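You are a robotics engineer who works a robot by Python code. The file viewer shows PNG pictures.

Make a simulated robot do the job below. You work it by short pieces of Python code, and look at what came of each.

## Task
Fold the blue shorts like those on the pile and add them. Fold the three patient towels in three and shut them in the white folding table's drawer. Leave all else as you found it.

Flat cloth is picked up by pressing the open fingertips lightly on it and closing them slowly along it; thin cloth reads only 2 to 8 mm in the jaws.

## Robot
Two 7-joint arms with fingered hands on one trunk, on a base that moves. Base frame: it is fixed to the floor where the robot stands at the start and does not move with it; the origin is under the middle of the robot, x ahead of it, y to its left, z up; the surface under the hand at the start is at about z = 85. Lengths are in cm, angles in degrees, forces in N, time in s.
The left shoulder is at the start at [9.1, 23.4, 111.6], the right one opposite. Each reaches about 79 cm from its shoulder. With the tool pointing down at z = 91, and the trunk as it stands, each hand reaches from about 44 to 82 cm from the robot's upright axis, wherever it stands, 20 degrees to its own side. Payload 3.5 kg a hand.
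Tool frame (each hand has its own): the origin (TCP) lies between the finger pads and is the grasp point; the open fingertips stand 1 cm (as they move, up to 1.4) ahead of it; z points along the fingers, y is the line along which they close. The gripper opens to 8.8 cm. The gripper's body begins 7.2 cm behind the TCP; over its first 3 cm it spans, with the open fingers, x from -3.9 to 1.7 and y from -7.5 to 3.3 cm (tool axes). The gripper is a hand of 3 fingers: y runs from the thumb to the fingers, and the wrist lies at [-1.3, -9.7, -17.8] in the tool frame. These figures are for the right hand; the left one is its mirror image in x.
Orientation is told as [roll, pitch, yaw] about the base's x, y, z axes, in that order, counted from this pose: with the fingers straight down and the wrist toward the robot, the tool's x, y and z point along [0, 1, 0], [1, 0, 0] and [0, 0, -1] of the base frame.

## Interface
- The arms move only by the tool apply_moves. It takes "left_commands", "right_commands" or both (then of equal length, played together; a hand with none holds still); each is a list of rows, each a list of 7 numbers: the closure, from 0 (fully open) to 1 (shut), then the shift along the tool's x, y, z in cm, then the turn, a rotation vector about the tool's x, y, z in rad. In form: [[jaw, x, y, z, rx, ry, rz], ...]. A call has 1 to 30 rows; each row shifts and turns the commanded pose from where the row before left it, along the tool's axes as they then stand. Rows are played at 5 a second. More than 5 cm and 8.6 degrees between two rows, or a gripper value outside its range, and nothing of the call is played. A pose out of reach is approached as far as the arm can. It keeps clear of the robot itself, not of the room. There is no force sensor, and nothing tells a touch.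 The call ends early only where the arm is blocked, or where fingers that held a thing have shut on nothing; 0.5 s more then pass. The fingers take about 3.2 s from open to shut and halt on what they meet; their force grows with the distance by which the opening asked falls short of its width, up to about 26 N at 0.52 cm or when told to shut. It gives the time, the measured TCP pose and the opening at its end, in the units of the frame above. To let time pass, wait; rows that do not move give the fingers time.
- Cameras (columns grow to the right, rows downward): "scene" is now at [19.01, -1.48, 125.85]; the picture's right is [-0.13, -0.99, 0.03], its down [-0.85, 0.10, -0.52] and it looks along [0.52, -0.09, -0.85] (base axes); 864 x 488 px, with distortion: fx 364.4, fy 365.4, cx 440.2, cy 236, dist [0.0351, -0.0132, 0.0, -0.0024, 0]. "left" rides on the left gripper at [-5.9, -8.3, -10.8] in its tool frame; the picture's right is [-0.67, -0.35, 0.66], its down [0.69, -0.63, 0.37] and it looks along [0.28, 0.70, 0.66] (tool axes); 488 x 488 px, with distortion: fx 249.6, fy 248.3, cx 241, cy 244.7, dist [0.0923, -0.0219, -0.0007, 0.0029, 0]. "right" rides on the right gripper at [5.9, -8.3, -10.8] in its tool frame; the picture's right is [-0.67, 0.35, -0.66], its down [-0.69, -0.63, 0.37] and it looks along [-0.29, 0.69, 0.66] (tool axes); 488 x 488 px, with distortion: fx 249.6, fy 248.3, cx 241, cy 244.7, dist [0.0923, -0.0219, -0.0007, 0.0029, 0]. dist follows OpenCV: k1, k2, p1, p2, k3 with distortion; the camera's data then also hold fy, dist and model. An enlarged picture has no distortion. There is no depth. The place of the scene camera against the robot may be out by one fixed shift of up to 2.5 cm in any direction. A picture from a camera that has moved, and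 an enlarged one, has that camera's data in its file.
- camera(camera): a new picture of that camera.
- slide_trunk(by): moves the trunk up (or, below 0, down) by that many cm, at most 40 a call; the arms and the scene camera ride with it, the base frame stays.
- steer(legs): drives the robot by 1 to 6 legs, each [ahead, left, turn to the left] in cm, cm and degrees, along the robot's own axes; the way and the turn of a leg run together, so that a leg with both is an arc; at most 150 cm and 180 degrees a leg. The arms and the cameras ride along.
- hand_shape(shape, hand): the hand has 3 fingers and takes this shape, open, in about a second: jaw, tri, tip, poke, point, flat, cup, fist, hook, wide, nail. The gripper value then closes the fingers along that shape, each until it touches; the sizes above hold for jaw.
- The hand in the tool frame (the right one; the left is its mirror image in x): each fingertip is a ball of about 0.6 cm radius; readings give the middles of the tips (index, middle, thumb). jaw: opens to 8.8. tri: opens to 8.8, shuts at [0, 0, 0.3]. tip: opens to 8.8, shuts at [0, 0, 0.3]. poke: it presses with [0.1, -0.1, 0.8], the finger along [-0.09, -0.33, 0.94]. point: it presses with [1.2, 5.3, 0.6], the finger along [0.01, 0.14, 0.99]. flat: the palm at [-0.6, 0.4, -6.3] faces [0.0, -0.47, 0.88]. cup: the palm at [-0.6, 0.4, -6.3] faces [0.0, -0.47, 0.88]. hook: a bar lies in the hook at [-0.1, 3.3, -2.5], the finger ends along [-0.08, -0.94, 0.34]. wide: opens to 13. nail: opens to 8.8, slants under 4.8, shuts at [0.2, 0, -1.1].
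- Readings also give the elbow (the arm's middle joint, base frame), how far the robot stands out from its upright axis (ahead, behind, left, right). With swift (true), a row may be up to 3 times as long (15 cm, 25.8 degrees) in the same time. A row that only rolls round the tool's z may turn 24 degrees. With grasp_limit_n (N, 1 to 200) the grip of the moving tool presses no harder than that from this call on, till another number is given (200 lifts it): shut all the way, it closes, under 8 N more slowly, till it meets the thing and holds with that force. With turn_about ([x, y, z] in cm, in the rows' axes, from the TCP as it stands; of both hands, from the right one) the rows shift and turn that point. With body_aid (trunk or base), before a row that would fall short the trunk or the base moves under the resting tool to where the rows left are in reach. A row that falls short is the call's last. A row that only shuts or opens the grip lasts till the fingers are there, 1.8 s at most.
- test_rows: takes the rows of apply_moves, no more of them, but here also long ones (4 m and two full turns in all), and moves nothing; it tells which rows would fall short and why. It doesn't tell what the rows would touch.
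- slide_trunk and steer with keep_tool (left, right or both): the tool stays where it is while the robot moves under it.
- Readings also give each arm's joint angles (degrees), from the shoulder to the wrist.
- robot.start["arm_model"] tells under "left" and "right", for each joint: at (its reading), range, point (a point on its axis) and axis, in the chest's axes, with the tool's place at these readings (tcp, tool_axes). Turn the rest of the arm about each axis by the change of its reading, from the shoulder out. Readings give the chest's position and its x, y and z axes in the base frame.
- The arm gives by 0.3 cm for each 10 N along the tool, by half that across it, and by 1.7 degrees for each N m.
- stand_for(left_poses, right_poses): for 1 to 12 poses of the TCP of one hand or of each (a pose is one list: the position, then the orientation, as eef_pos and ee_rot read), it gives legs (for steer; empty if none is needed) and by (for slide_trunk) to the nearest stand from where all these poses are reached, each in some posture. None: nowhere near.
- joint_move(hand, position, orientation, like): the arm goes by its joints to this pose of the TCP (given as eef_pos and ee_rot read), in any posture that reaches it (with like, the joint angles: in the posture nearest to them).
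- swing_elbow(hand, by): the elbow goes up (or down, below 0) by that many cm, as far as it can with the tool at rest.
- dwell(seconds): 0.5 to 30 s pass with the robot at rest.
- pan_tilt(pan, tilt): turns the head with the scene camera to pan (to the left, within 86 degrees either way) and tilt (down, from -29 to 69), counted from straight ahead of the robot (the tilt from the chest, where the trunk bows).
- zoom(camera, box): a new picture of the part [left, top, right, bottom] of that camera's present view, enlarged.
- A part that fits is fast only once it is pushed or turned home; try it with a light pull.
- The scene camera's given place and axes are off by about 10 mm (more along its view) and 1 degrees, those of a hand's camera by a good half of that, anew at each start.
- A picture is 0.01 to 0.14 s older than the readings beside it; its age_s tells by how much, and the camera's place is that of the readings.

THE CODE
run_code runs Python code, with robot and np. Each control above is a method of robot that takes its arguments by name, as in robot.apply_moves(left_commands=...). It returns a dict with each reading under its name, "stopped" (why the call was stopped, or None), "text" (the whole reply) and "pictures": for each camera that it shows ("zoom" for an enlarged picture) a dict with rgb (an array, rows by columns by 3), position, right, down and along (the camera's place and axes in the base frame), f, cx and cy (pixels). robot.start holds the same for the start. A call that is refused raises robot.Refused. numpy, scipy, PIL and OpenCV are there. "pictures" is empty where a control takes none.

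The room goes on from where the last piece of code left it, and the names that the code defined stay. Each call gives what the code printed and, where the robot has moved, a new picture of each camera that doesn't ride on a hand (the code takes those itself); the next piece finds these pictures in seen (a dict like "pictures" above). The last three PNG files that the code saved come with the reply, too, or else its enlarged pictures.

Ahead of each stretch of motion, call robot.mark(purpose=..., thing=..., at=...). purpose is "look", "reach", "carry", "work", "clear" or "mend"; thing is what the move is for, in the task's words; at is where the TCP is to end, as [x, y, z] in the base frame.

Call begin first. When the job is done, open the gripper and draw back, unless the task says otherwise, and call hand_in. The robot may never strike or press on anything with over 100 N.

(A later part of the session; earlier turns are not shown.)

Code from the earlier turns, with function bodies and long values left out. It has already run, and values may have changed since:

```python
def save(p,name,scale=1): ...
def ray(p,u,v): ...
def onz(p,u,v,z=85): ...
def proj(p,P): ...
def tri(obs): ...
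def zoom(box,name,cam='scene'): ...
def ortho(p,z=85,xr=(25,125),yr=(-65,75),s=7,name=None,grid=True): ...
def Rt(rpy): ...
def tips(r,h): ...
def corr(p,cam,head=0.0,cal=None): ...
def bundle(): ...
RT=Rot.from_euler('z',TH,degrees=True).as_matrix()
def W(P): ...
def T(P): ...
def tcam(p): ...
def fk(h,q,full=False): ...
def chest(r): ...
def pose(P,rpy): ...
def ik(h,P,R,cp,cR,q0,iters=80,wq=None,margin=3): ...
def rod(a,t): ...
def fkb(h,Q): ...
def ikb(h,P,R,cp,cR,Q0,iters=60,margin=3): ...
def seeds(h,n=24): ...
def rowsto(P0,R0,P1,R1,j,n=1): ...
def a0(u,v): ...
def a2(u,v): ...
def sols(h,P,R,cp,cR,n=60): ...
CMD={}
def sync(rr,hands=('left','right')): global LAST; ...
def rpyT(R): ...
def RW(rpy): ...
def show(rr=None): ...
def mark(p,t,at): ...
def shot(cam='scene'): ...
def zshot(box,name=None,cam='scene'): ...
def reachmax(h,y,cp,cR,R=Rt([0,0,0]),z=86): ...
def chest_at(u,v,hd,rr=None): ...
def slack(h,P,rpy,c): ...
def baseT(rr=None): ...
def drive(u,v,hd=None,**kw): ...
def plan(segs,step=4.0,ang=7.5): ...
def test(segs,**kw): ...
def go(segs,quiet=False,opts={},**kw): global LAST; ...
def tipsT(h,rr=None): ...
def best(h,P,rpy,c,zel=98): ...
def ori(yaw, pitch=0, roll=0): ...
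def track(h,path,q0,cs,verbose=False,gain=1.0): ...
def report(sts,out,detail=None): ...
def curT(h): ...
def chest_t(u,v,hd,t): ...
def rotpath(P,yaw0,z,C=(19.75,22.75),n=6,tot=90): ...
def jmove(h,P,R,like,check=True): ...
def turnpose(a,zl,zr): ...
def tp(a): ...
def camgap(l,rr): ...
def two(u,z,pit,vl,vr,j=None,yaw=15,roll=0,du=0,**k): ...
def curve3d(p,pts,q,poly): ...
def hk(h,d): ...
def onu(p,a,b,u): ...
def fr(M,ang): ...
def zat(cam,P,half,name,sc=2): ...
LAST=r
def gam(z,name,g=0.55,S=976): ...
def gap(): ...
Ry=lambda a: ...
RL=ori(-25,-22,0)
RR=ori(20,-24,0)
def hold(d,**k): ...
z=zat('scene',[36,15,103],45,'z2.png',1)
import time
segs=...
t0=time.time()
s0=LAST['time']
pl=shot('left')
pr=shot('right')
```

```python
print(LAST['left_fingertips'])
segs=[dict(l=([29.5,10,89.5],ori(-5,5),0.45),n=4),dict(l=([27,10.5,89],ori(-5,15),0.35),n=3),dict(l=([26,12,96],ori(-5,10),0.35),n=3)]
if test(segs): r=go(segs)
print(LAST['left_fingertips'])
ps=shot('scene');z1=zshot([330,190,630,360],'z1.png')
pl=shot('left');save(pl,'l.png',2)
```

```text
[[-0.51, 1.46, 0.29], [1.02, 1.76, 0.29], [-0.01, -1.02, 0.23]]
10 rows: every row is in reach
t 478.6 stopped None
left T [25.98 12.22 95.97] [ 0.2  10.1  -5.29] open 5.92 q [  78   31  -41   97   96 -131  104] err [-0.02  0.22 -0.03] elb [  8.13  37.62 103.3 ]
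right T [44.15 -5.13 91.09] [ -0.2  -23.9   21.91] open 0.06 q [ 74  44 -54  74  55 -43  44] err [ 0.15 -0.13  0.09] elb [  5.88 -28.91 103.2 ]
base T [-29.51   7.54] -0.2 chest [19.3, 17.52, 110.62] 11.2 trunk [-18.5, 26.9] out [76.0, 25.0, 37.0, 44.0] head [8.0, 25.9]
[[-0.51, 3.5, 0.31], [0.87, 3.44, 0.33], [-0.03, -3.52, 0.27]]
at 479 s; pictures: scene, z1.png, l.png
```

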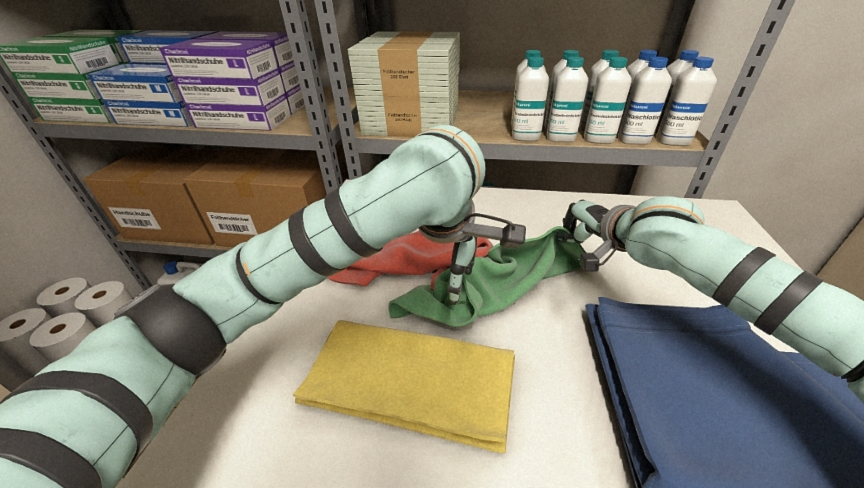

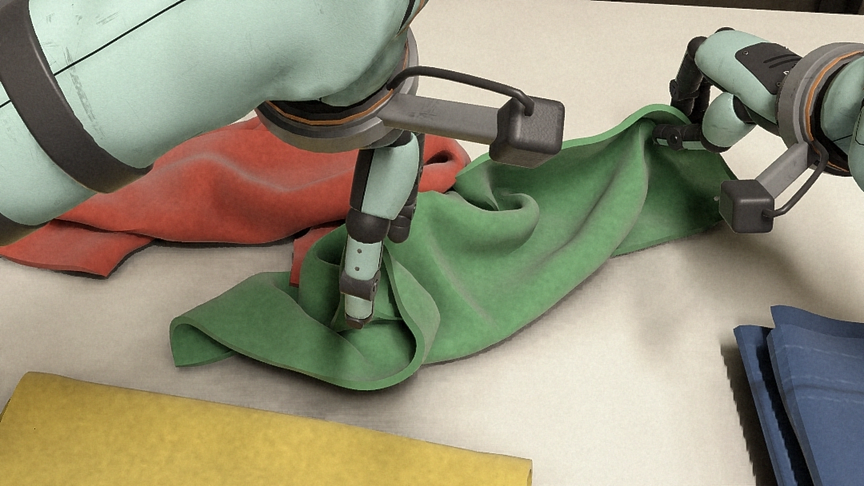

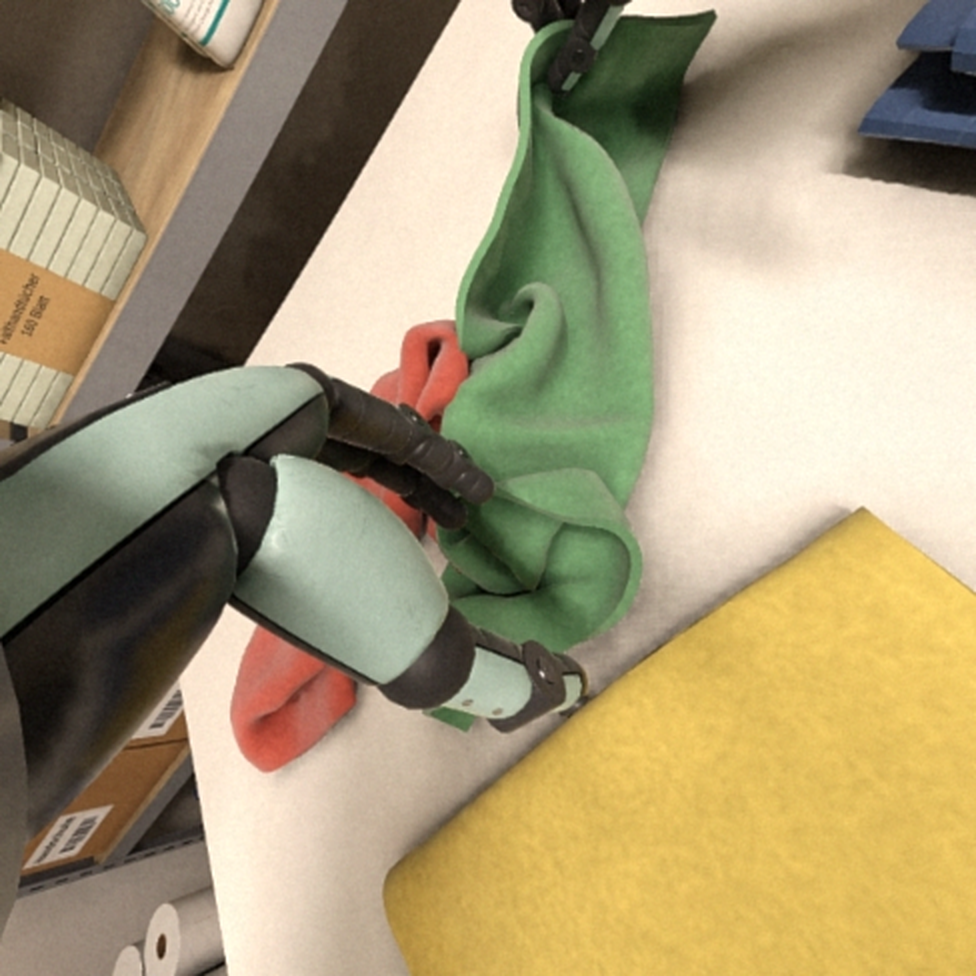

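```python
mark('mend','link of the red and green towels',[45,14,95])
segs=[dict(l=([34,14,98],ori(0,5,-5),0.7),n=3),dict(l=([45,15,95],ori(0,3,-8),1.0),n=6)]
if test(segs): r=go(segs)
pl=shot('left');save(pl,'l.png',2)
z=zat('left',[43,10,88],70,'zl.png');zlk=z
zs=zshot([440,215,540,285],'zs.png')
```

```text
9 rows: every row is in reach
t 481.1 stopped None
left T [45.16 15.11 94.89] [-7.7   3.6   0.01] open 0.0 q [ 91  19 -34  36  67 -84  54] err [ 0.16  0.11 -0.11] elb [  9.78  29.45 108.4 ]
right T [44.17 -5.16 91.09] [ -0.1  -23.9   21.91] open 0.06 q [ 74  44 -54  74  55 -43  44] err [ 0.17 -0.16  0.09] elb [  5.88 -28.91 103.2 ]
base T [-29.51   7.54] -0.2 chest [19.34, 17.45, 110.61] 11.3 trunk [-18.5, 26.9] out [79.0, 25.0, 30.0, 44.0] head [8.0, 25.9]
at 481 s; pictures: scene, l.png, zl.png, zs.png
```

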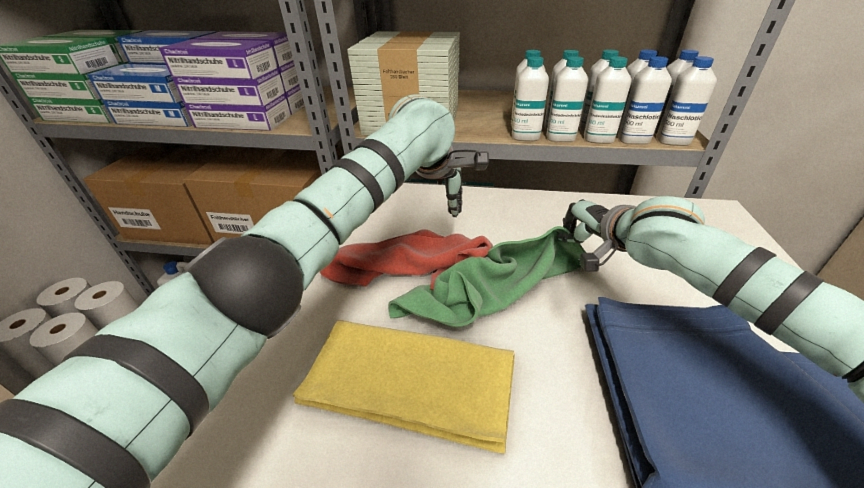

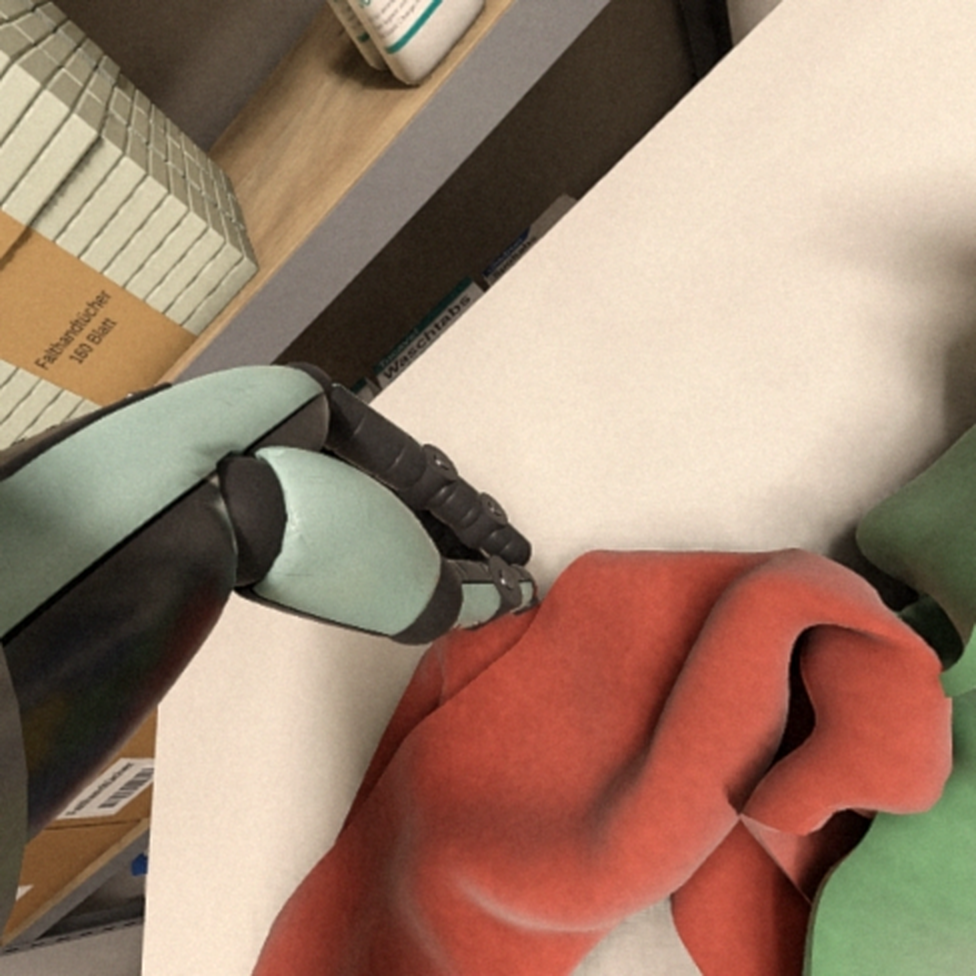

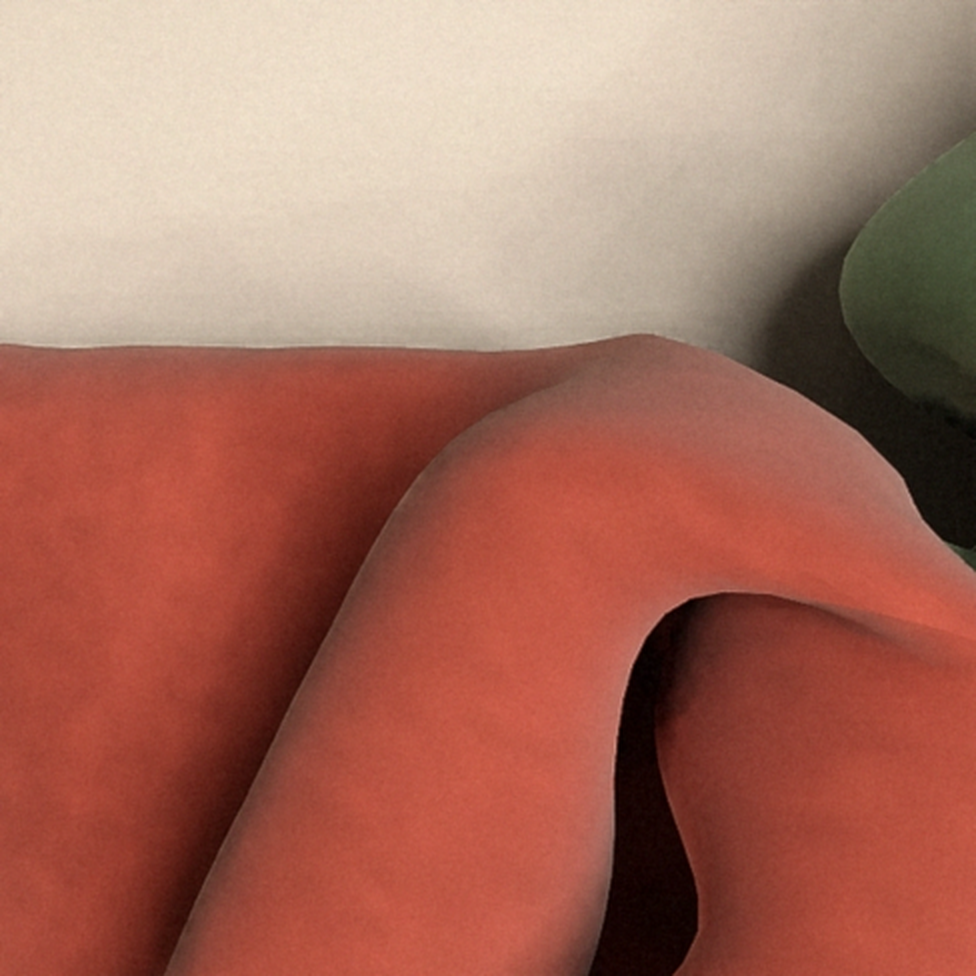

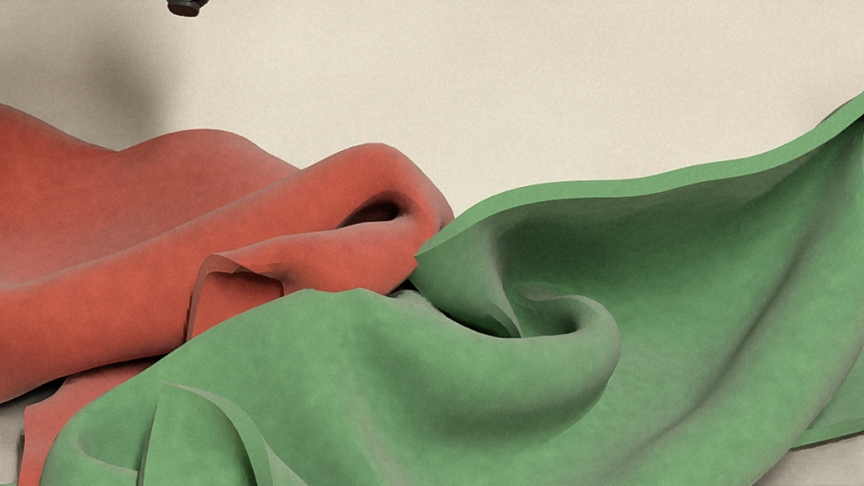

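```python
q3=tri([(zs,414,260),(pl,474,349)]);k3=tri([(zs,283,288),(pl,432,406)]);print(q3,k3)
K=(q3[0]+k3[0])/2+np.array([0.6,0,0]);print(K)
mark('mend','link of the red and green towels',[K[0],K[1],86.5])
R=ori(0,0,-3)
segs=[dict(l=([K[0],K[1],92.5],R,1.0),n=3),dict(l=([K[0],K[1],88],R,1.0),n=3)]
if test(segs):
    r=go(segs,opts=dict(grasp_limit_n=26))
    for z in (87,86.3,85.7,85.2,84.8):
        r=go([dict(l=([K[0],K[1],z],R,1.0),n=2)],quiet=True)
        zz=T(r['left_eef_pos']);print(z,zz,r['left_fingertips'],r['stopped'])
        if zz[2]-z>1.0 or r['stopped']: break
pl=shot('left');save(pl,'l.png',2)
```

```text
(array([38.29,  8.97, 91.18]), [np.float64(0.09200736049722298), np.float64(0.09200736049722391)]) (array([37.35, 11.95, 90.74]), [np.float64(0.18326467140304004), np.float64(0.18326467140303654)])
[38.42 10.46 90.96]
6 rows: every row is in reach
t 482.9 stopped None
left T [38.39 10.6  88.14] [-3.1   0.2   0.01] open 0.0 q [ 76  20 -40  66  58 -93  76] err [-0.03  0.15  0.14] elb [  7.82  32.09 100.3 ]
right T [44.11 -5.11 91.13] [ -0.2  -23.9   21.91] open 0.06 q [ 74  44 -54  74  55 -43  44] err [ 0.11 -0.11  0.13] elb [  5.88 -28.91 103.2 ]
base T [-29.51   7.54] -0.2 chest [19.24, 17.54, 110.63] 11.2 trunk [-18.5, 26.9] out [76.0, 25.0, 32.0, 44.0] head [8.0, 25.9]
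87 [38.38 10.65 87.22] [[-0.53, -0.21, 0.16], [0.59, 0.2, 0.29], [0.08, 0.13, 0.11]] None
86.3 [38.4  10.69 86.88] [[-0.53, -0.21, 0.16], [0.65, 0.13, 0.21], [0.08, 0.13, 0.11]] None
85.7 [38.41 10.69 86.7 ] [[-0.53, -0.21, 0.16], [0.65, 0.13, 0.21], [0.08, 0.13, 0.11]] None
85.2 [38.42 10.68 86.62] [[-0.53, -0.21, 0.16], [0.65, 0.13, 0.21], [0.08, 0.13, 0.11]] None
at 486 s; pictures: scene, l.png
```

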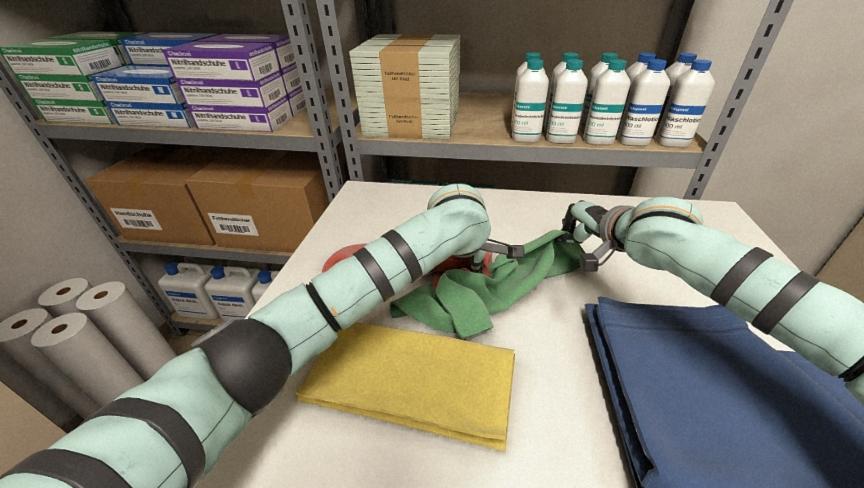

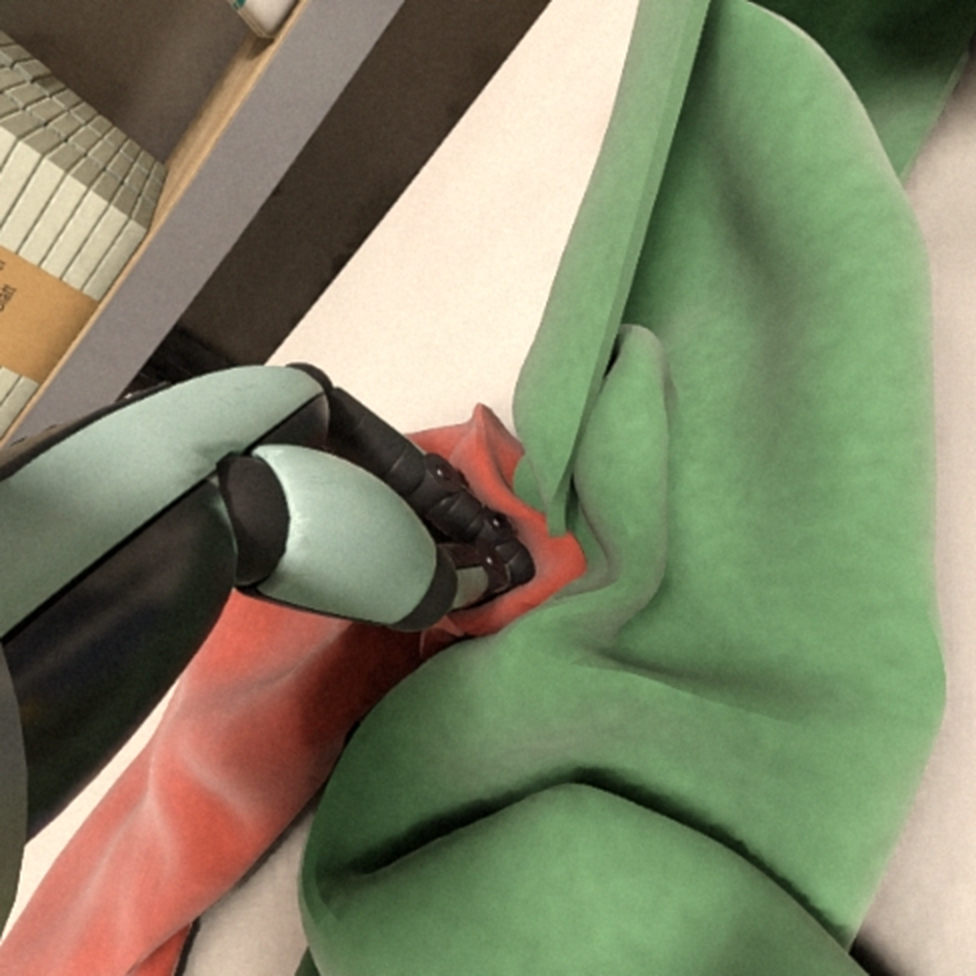

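```python
z0=zshot([205,190,335,320],None,'left');gam(z0,'z0.png',.8)
RRk=ori(22,-24)
segs=[dict(l=([K[0],K[1]+.3,85.3],R,1.0),r=([44.6,-7,90.5],RRk,None),n=2)]
for du,dv in [(1,.8),(0,1.8),(-1,.8),(0,0),(1,1),(0,2)]:
    segs.append(dict(l=([K[0]+du,K[1]+dv,85.4],R,1.0),n=2))
r=go(segs,opts=dict(grasp_limit_n=20));print(LAST['left_fingertips'],LAST['right_fingertips'])
z1=zshot([205,190,335,320],None,'left');gam(z1,'z1.png',.8)
pl=shot('left');save(pl,'l.png',2)
```

```text
t 489.9 stopped None
left T [38.48 12.08 86.56] [-3.6  -0.5  -0.19] open 0.0 q [ 74  22 -41  68  56 -89  75] err [ 0.06 -0.37  1.16] elb [ 7.48 33.56 99.4 ]
right T [44.59 -7.02 90.68] [ -0.3  -24.    22.11] open 0.0 q [ 73  45 -54  72  58 -40  40] err [-0.01 -0.02  0.18] elb [  5.71 -29.38 103.3 ]
base T [-29.5    7.54] -0.2 chest [19.02, 17.5, 110.6] 11.1 trunk [-18.5, 26.9] out [77.0, 25.0, 34.0, 44.0] head [8.0, 25.9]
[[-0.62, -0.06, 0.23], [0.67, 0.06, 0.35], [0.03, 0.13, 0.12]] [[0.41, 0.48, 0.29], [-0.82, -0.24, -0.19], [1.68, 0.53, -0.26]]
at 490 s; pictures: scene, z0.png, z1.png, l.png
```

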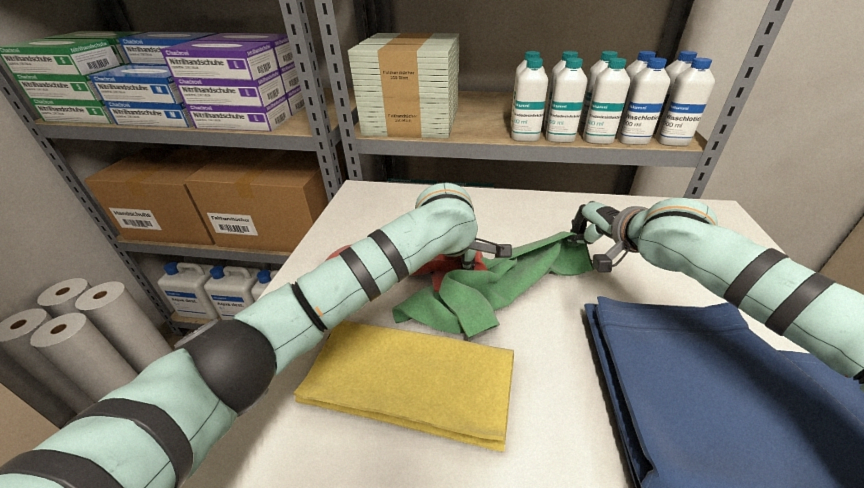

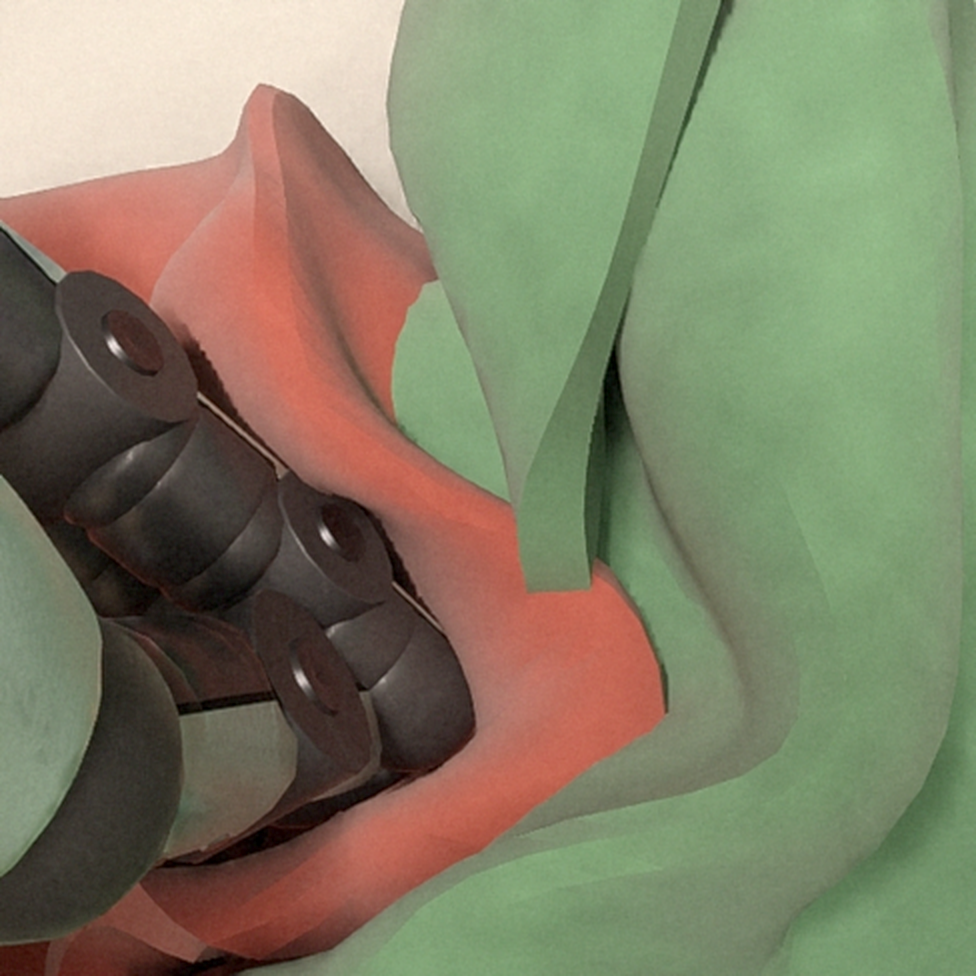

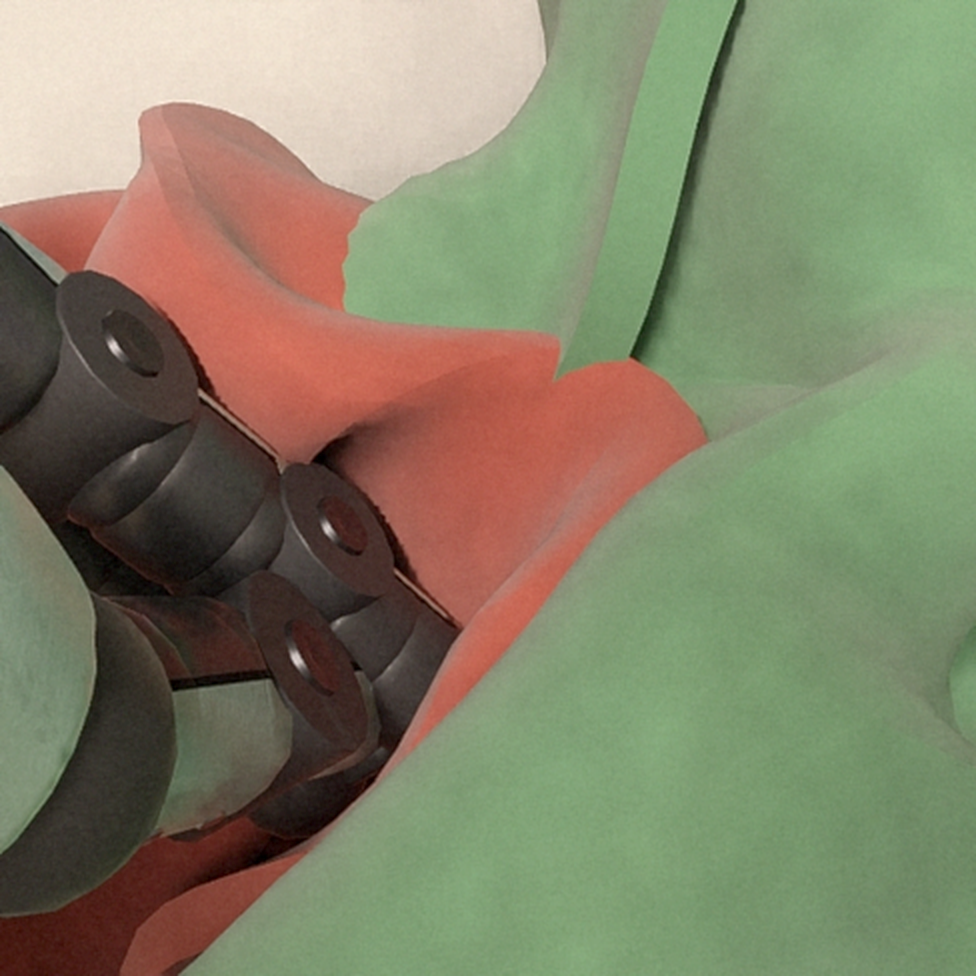

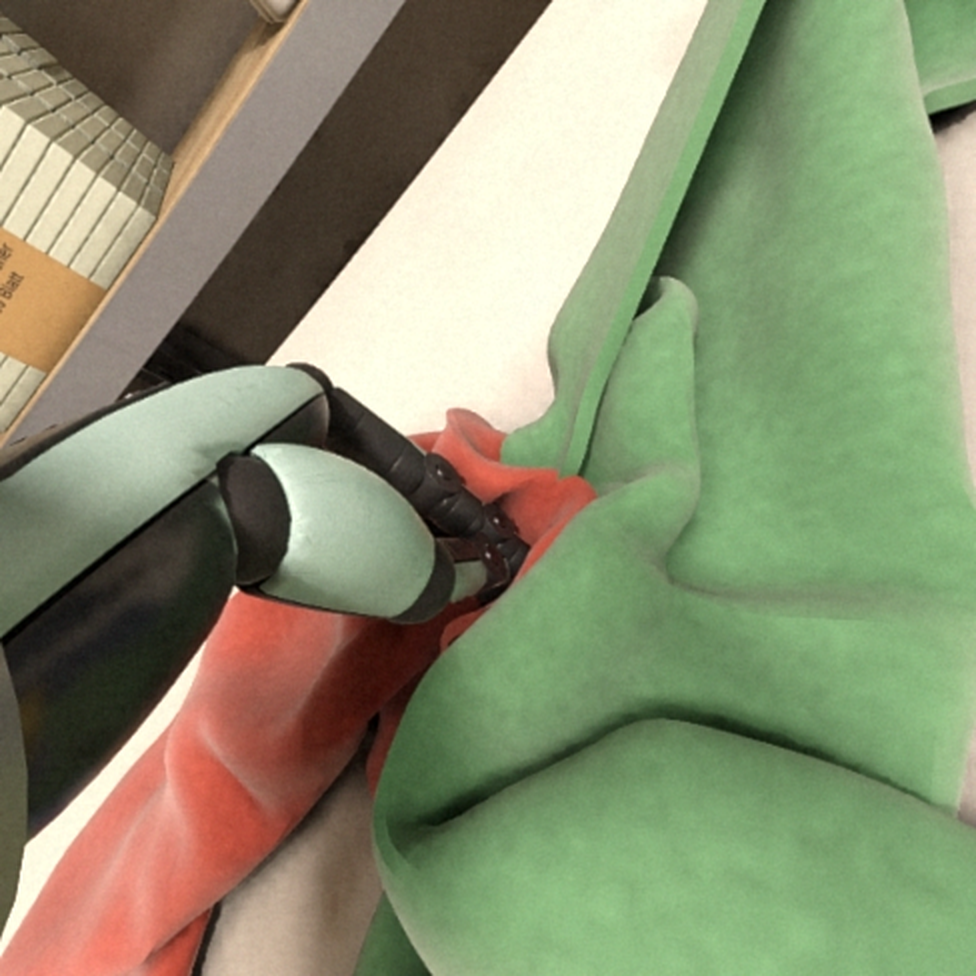

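```python
for vv,du in ((-8.2,.8),(-9.2,-.8),(-10.2,.8),(-11,0)):
    r=go([dict(l=([K[0]+du,K[1]+2,85.3],R,1.0),r=([44.8,vv,90.5],RRk,None),n=2)],quiet=True,opts=dict(grasp_limit_n=22))
    e=(np.array(r['right_eef_pos'])-CMD['right'][0])@RT;print(vv,e,r['right_fingertips'][2],(np.array(r['left_eef_pos'])-CMD['left'][0])@RT)
    if r['stopped'] or e[1]>0.55: break
z1=zshot([205,180,345,320],None,'left');gam(z1,'z1.png',.8)
pl=shot('left');save(pl,'l.png',2)
```

```text
-8.2 [-0.19  0.36  0.12] [1.59, 0.49, -0.2] [-0.23 -0.35  1.24]
-9.2 [-0.07  0.39  0.09] [1.68, 0.44, -0.21] [ 0.12 -0.21  1.19]
-10.2 [-0.07  0.28  0.1 ] [1.64, 0.53, -0.2] [-0.23 -0.31  1.03]
-11 [0.05 0.16 0.14] [1.64, 0.53, -0.2] [ 0.05 -0.07  0.78]
at 494 s; pictures: scene, z1.png, l.png
```

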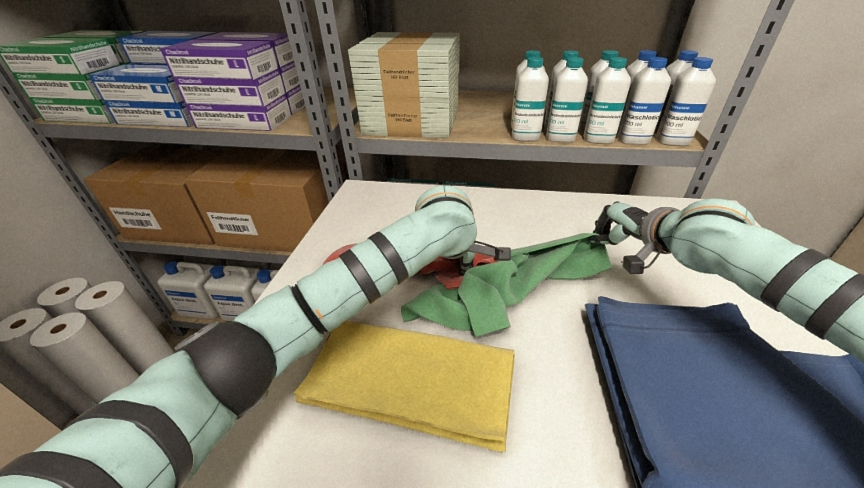

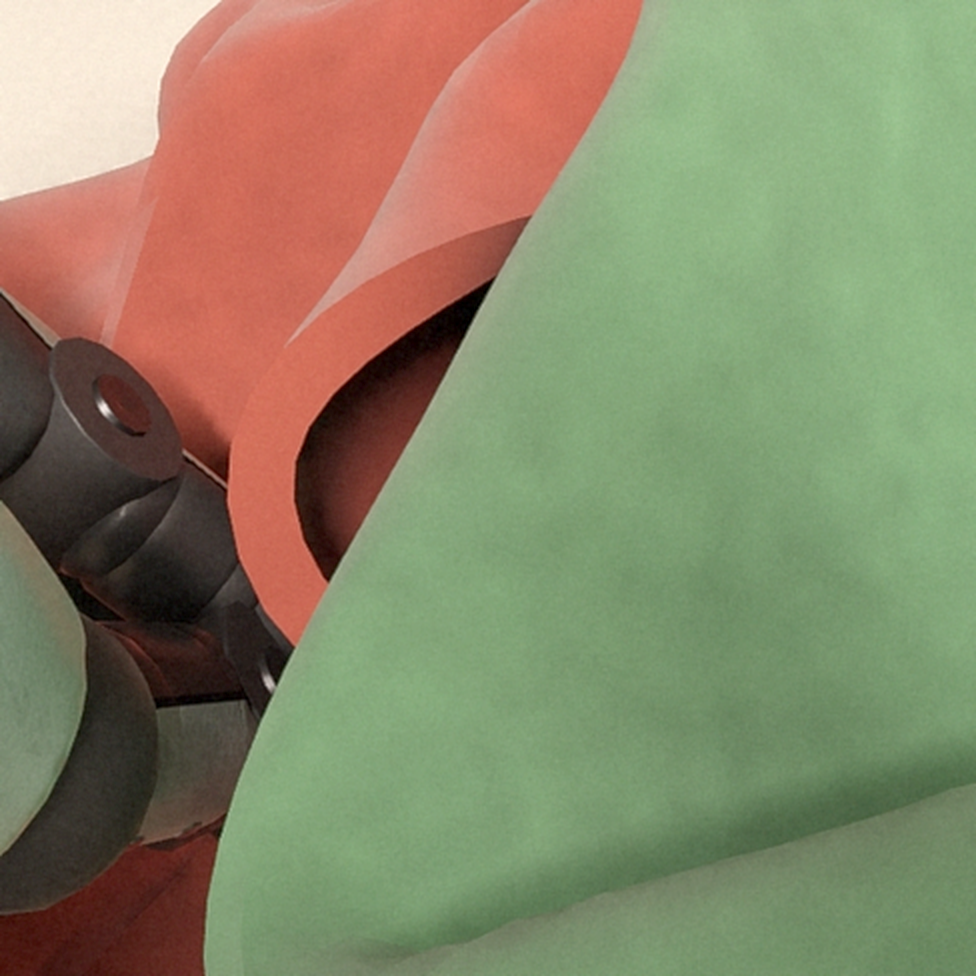

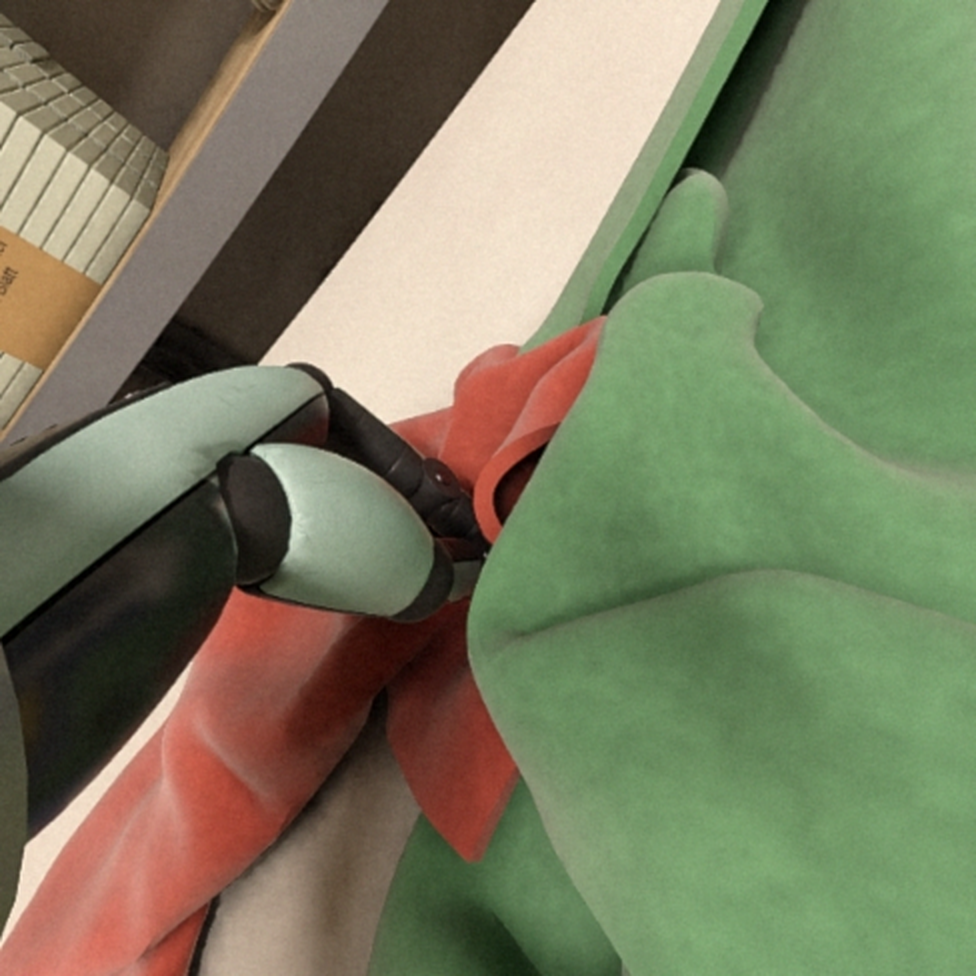

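```python
segs=[dict(l=([38.4,13,90],R,1.0),r=([44.5,-9.5,90.5],RRk,None),n=2),dict(l=([43,13,96],ori(0,3,-8),1.0),r=(None,None,None),n=3)]
r=go(segs,opts=dict(grasp_limit_n=13))
pl=shot('left');save(pl,'l.png',2)
zs=zshot([440,215,560,305],'zs.png')
pr=shot('right');save(pr,'r.png',2)
```

```text
t 496.0 stopped None
left T [43.02 13.13 95.9 ] [-7.6   3.1  -0.29] open 0.0 q [ 88  20 -33  48  67 -91  63] err [ 0.02  0.13 -0.1 ] elb [  9.65  30.56 106.8 ]
right T [44.71 -9.66 90.63] [ -0.2  -23.9   21.91] open 0.0 q [ 73  49 -56  73  62 -37  37] err [ 0.21 -0.16  0.13] elb [  4.91 -31.19 104.1 ]
base T [-29.51   7.54] -0.2 chest [19.35, 17.47, 110.57] 11.3 trunk [-18.5, 26.9] out [77.0, 25.0, 31.0, 46.0] head [8.0, 25.9]
at 496 s; pictures: scene, l.png, zs.png, r.png
```

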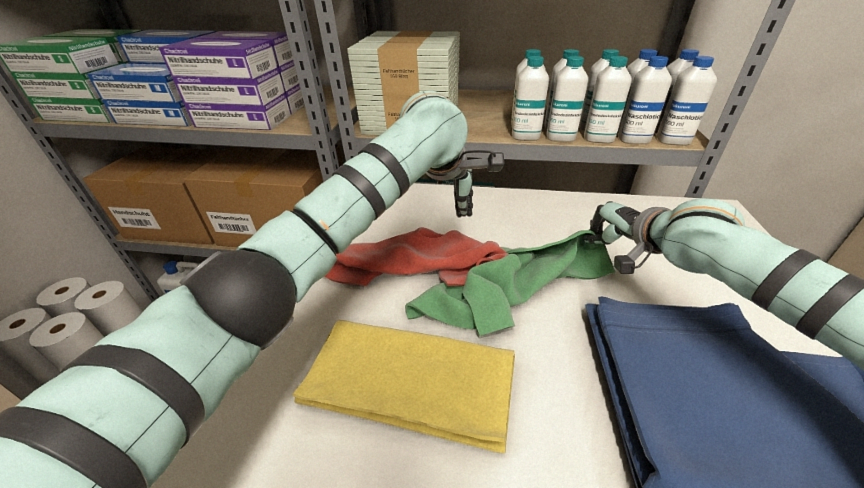

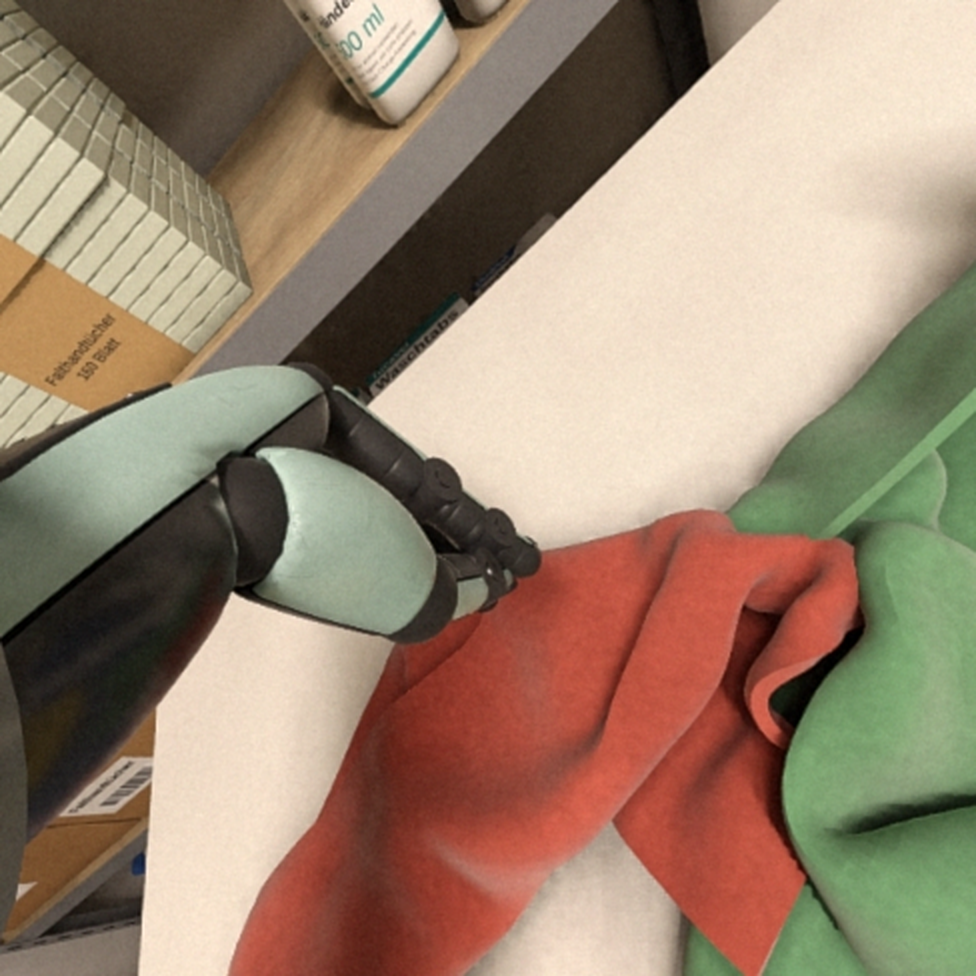

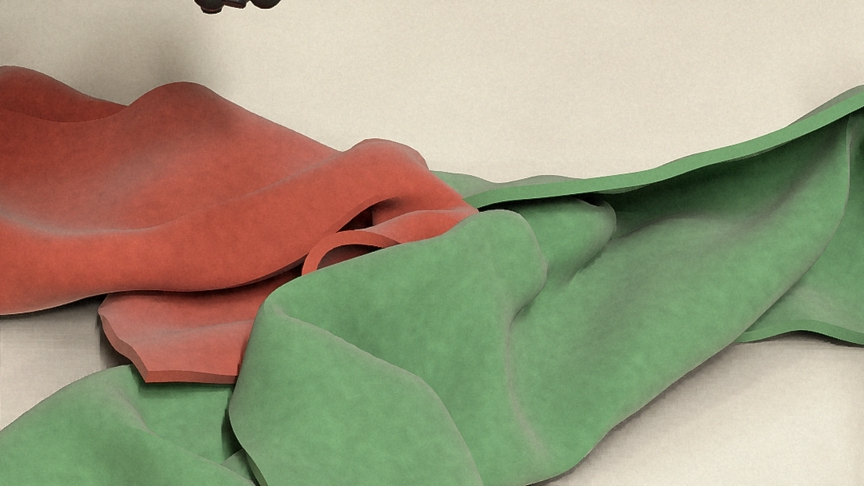

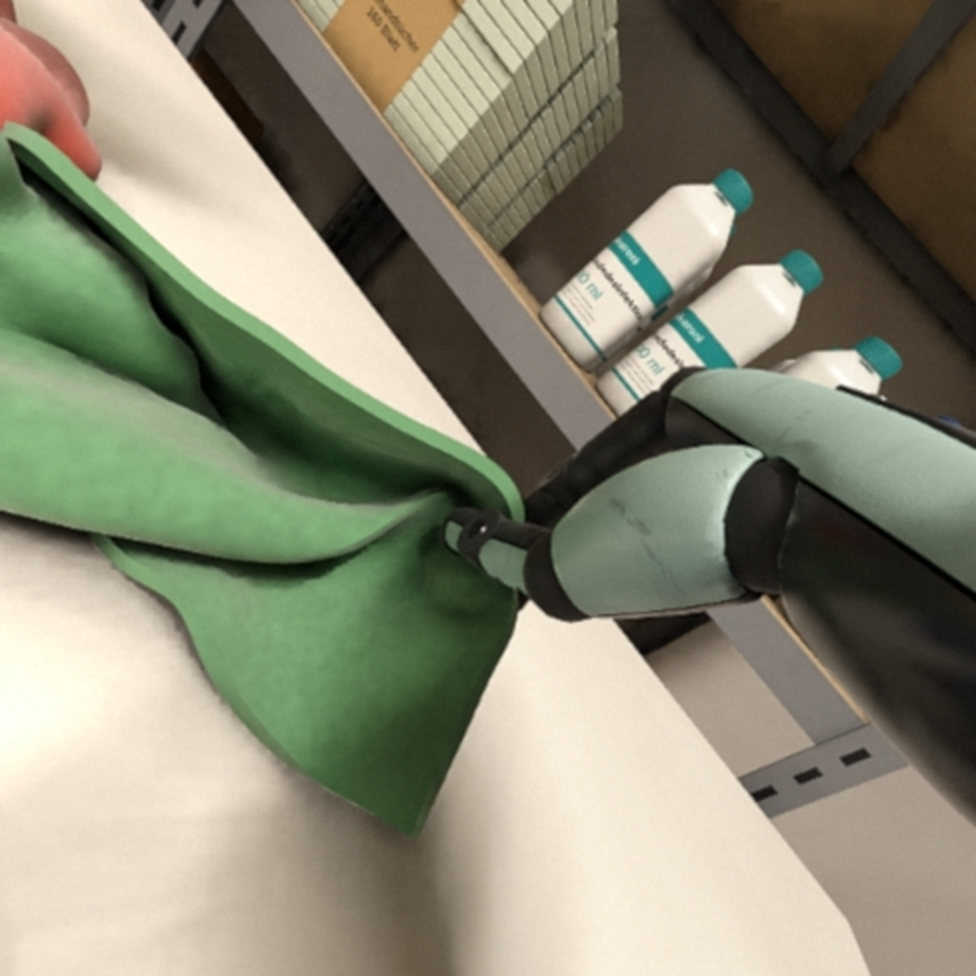

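```python
print(np.round(curve3d(pl,[(370,305),(358,345),(335,378),(308,408),(280,428)],zs,[(400,195),(370,205),(340,225),(300,260),(250,280),(180,288),(100,292)]),1))
print(np.round(curve3d(pl,[(338,268),(325,300),(310,340),(298,375)],zs,[(350,148),(300,175),(230,205),(150,228),(50,225)]),1))
ortho(pl,88,(30,50),(2,27),36,'o.png')
```

```text
[[40.6  8.7 89.1  0. ]
 [39.4 11.1 87.4  0. ]
 [38.7 13.9 86.7  0. ]
 [38.1 16.8 86.7  0. ]
 [37.6 18.  87.6  0.9]]
[[44.1  9.1 88.7  0.5]
 [42.7 10.9 88.7  0. ]
 [41.2 13.7 88.   0. ]
 [39.8 15.7 88.2  0. ]]
at 496 s; pictures: o.png
```

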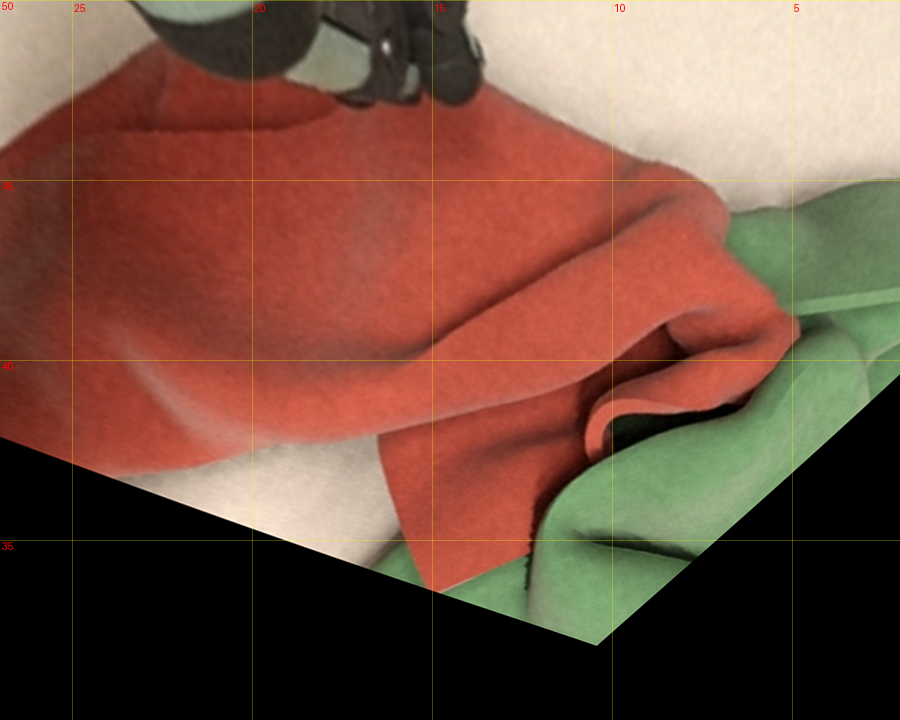

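```python
show()
p=shot('scene'); save(p,'s.png',1.5)
pl=shot('left'); save(pl,'l.png',1.5)
pr=shot('right'); save(pr,'r.png',1.5)
```

```text
t 496.0 stopped None
left T [43.02 13.13 95.9 ] [-7.6   3.1  -0.29] open 0.0 q [ 88  20 -33  48  67 -91  63] err [ 0.02  0.13 -0.1 ] elb [  9.65  30.56 106.8 ]
right T [44.71 -9.66 90.63] [ -0.2  -23.9   21.91] open 0.0 q [ 73  49 -56  73  62 -37  37] err [ 0.21 -0.16  0.13] elb [  4.91 -31.19 104.1 ]
base T [-29.51   7.54] -0.2 chest [19.35, 17.47, 110.57] 11.3 trunk [-18.5, 26.9] out [77.0, 25.0, 31.0, 46.0] head [8.0, 25.9]
at 496 s; pictures: s.png, l.png, r.png
```

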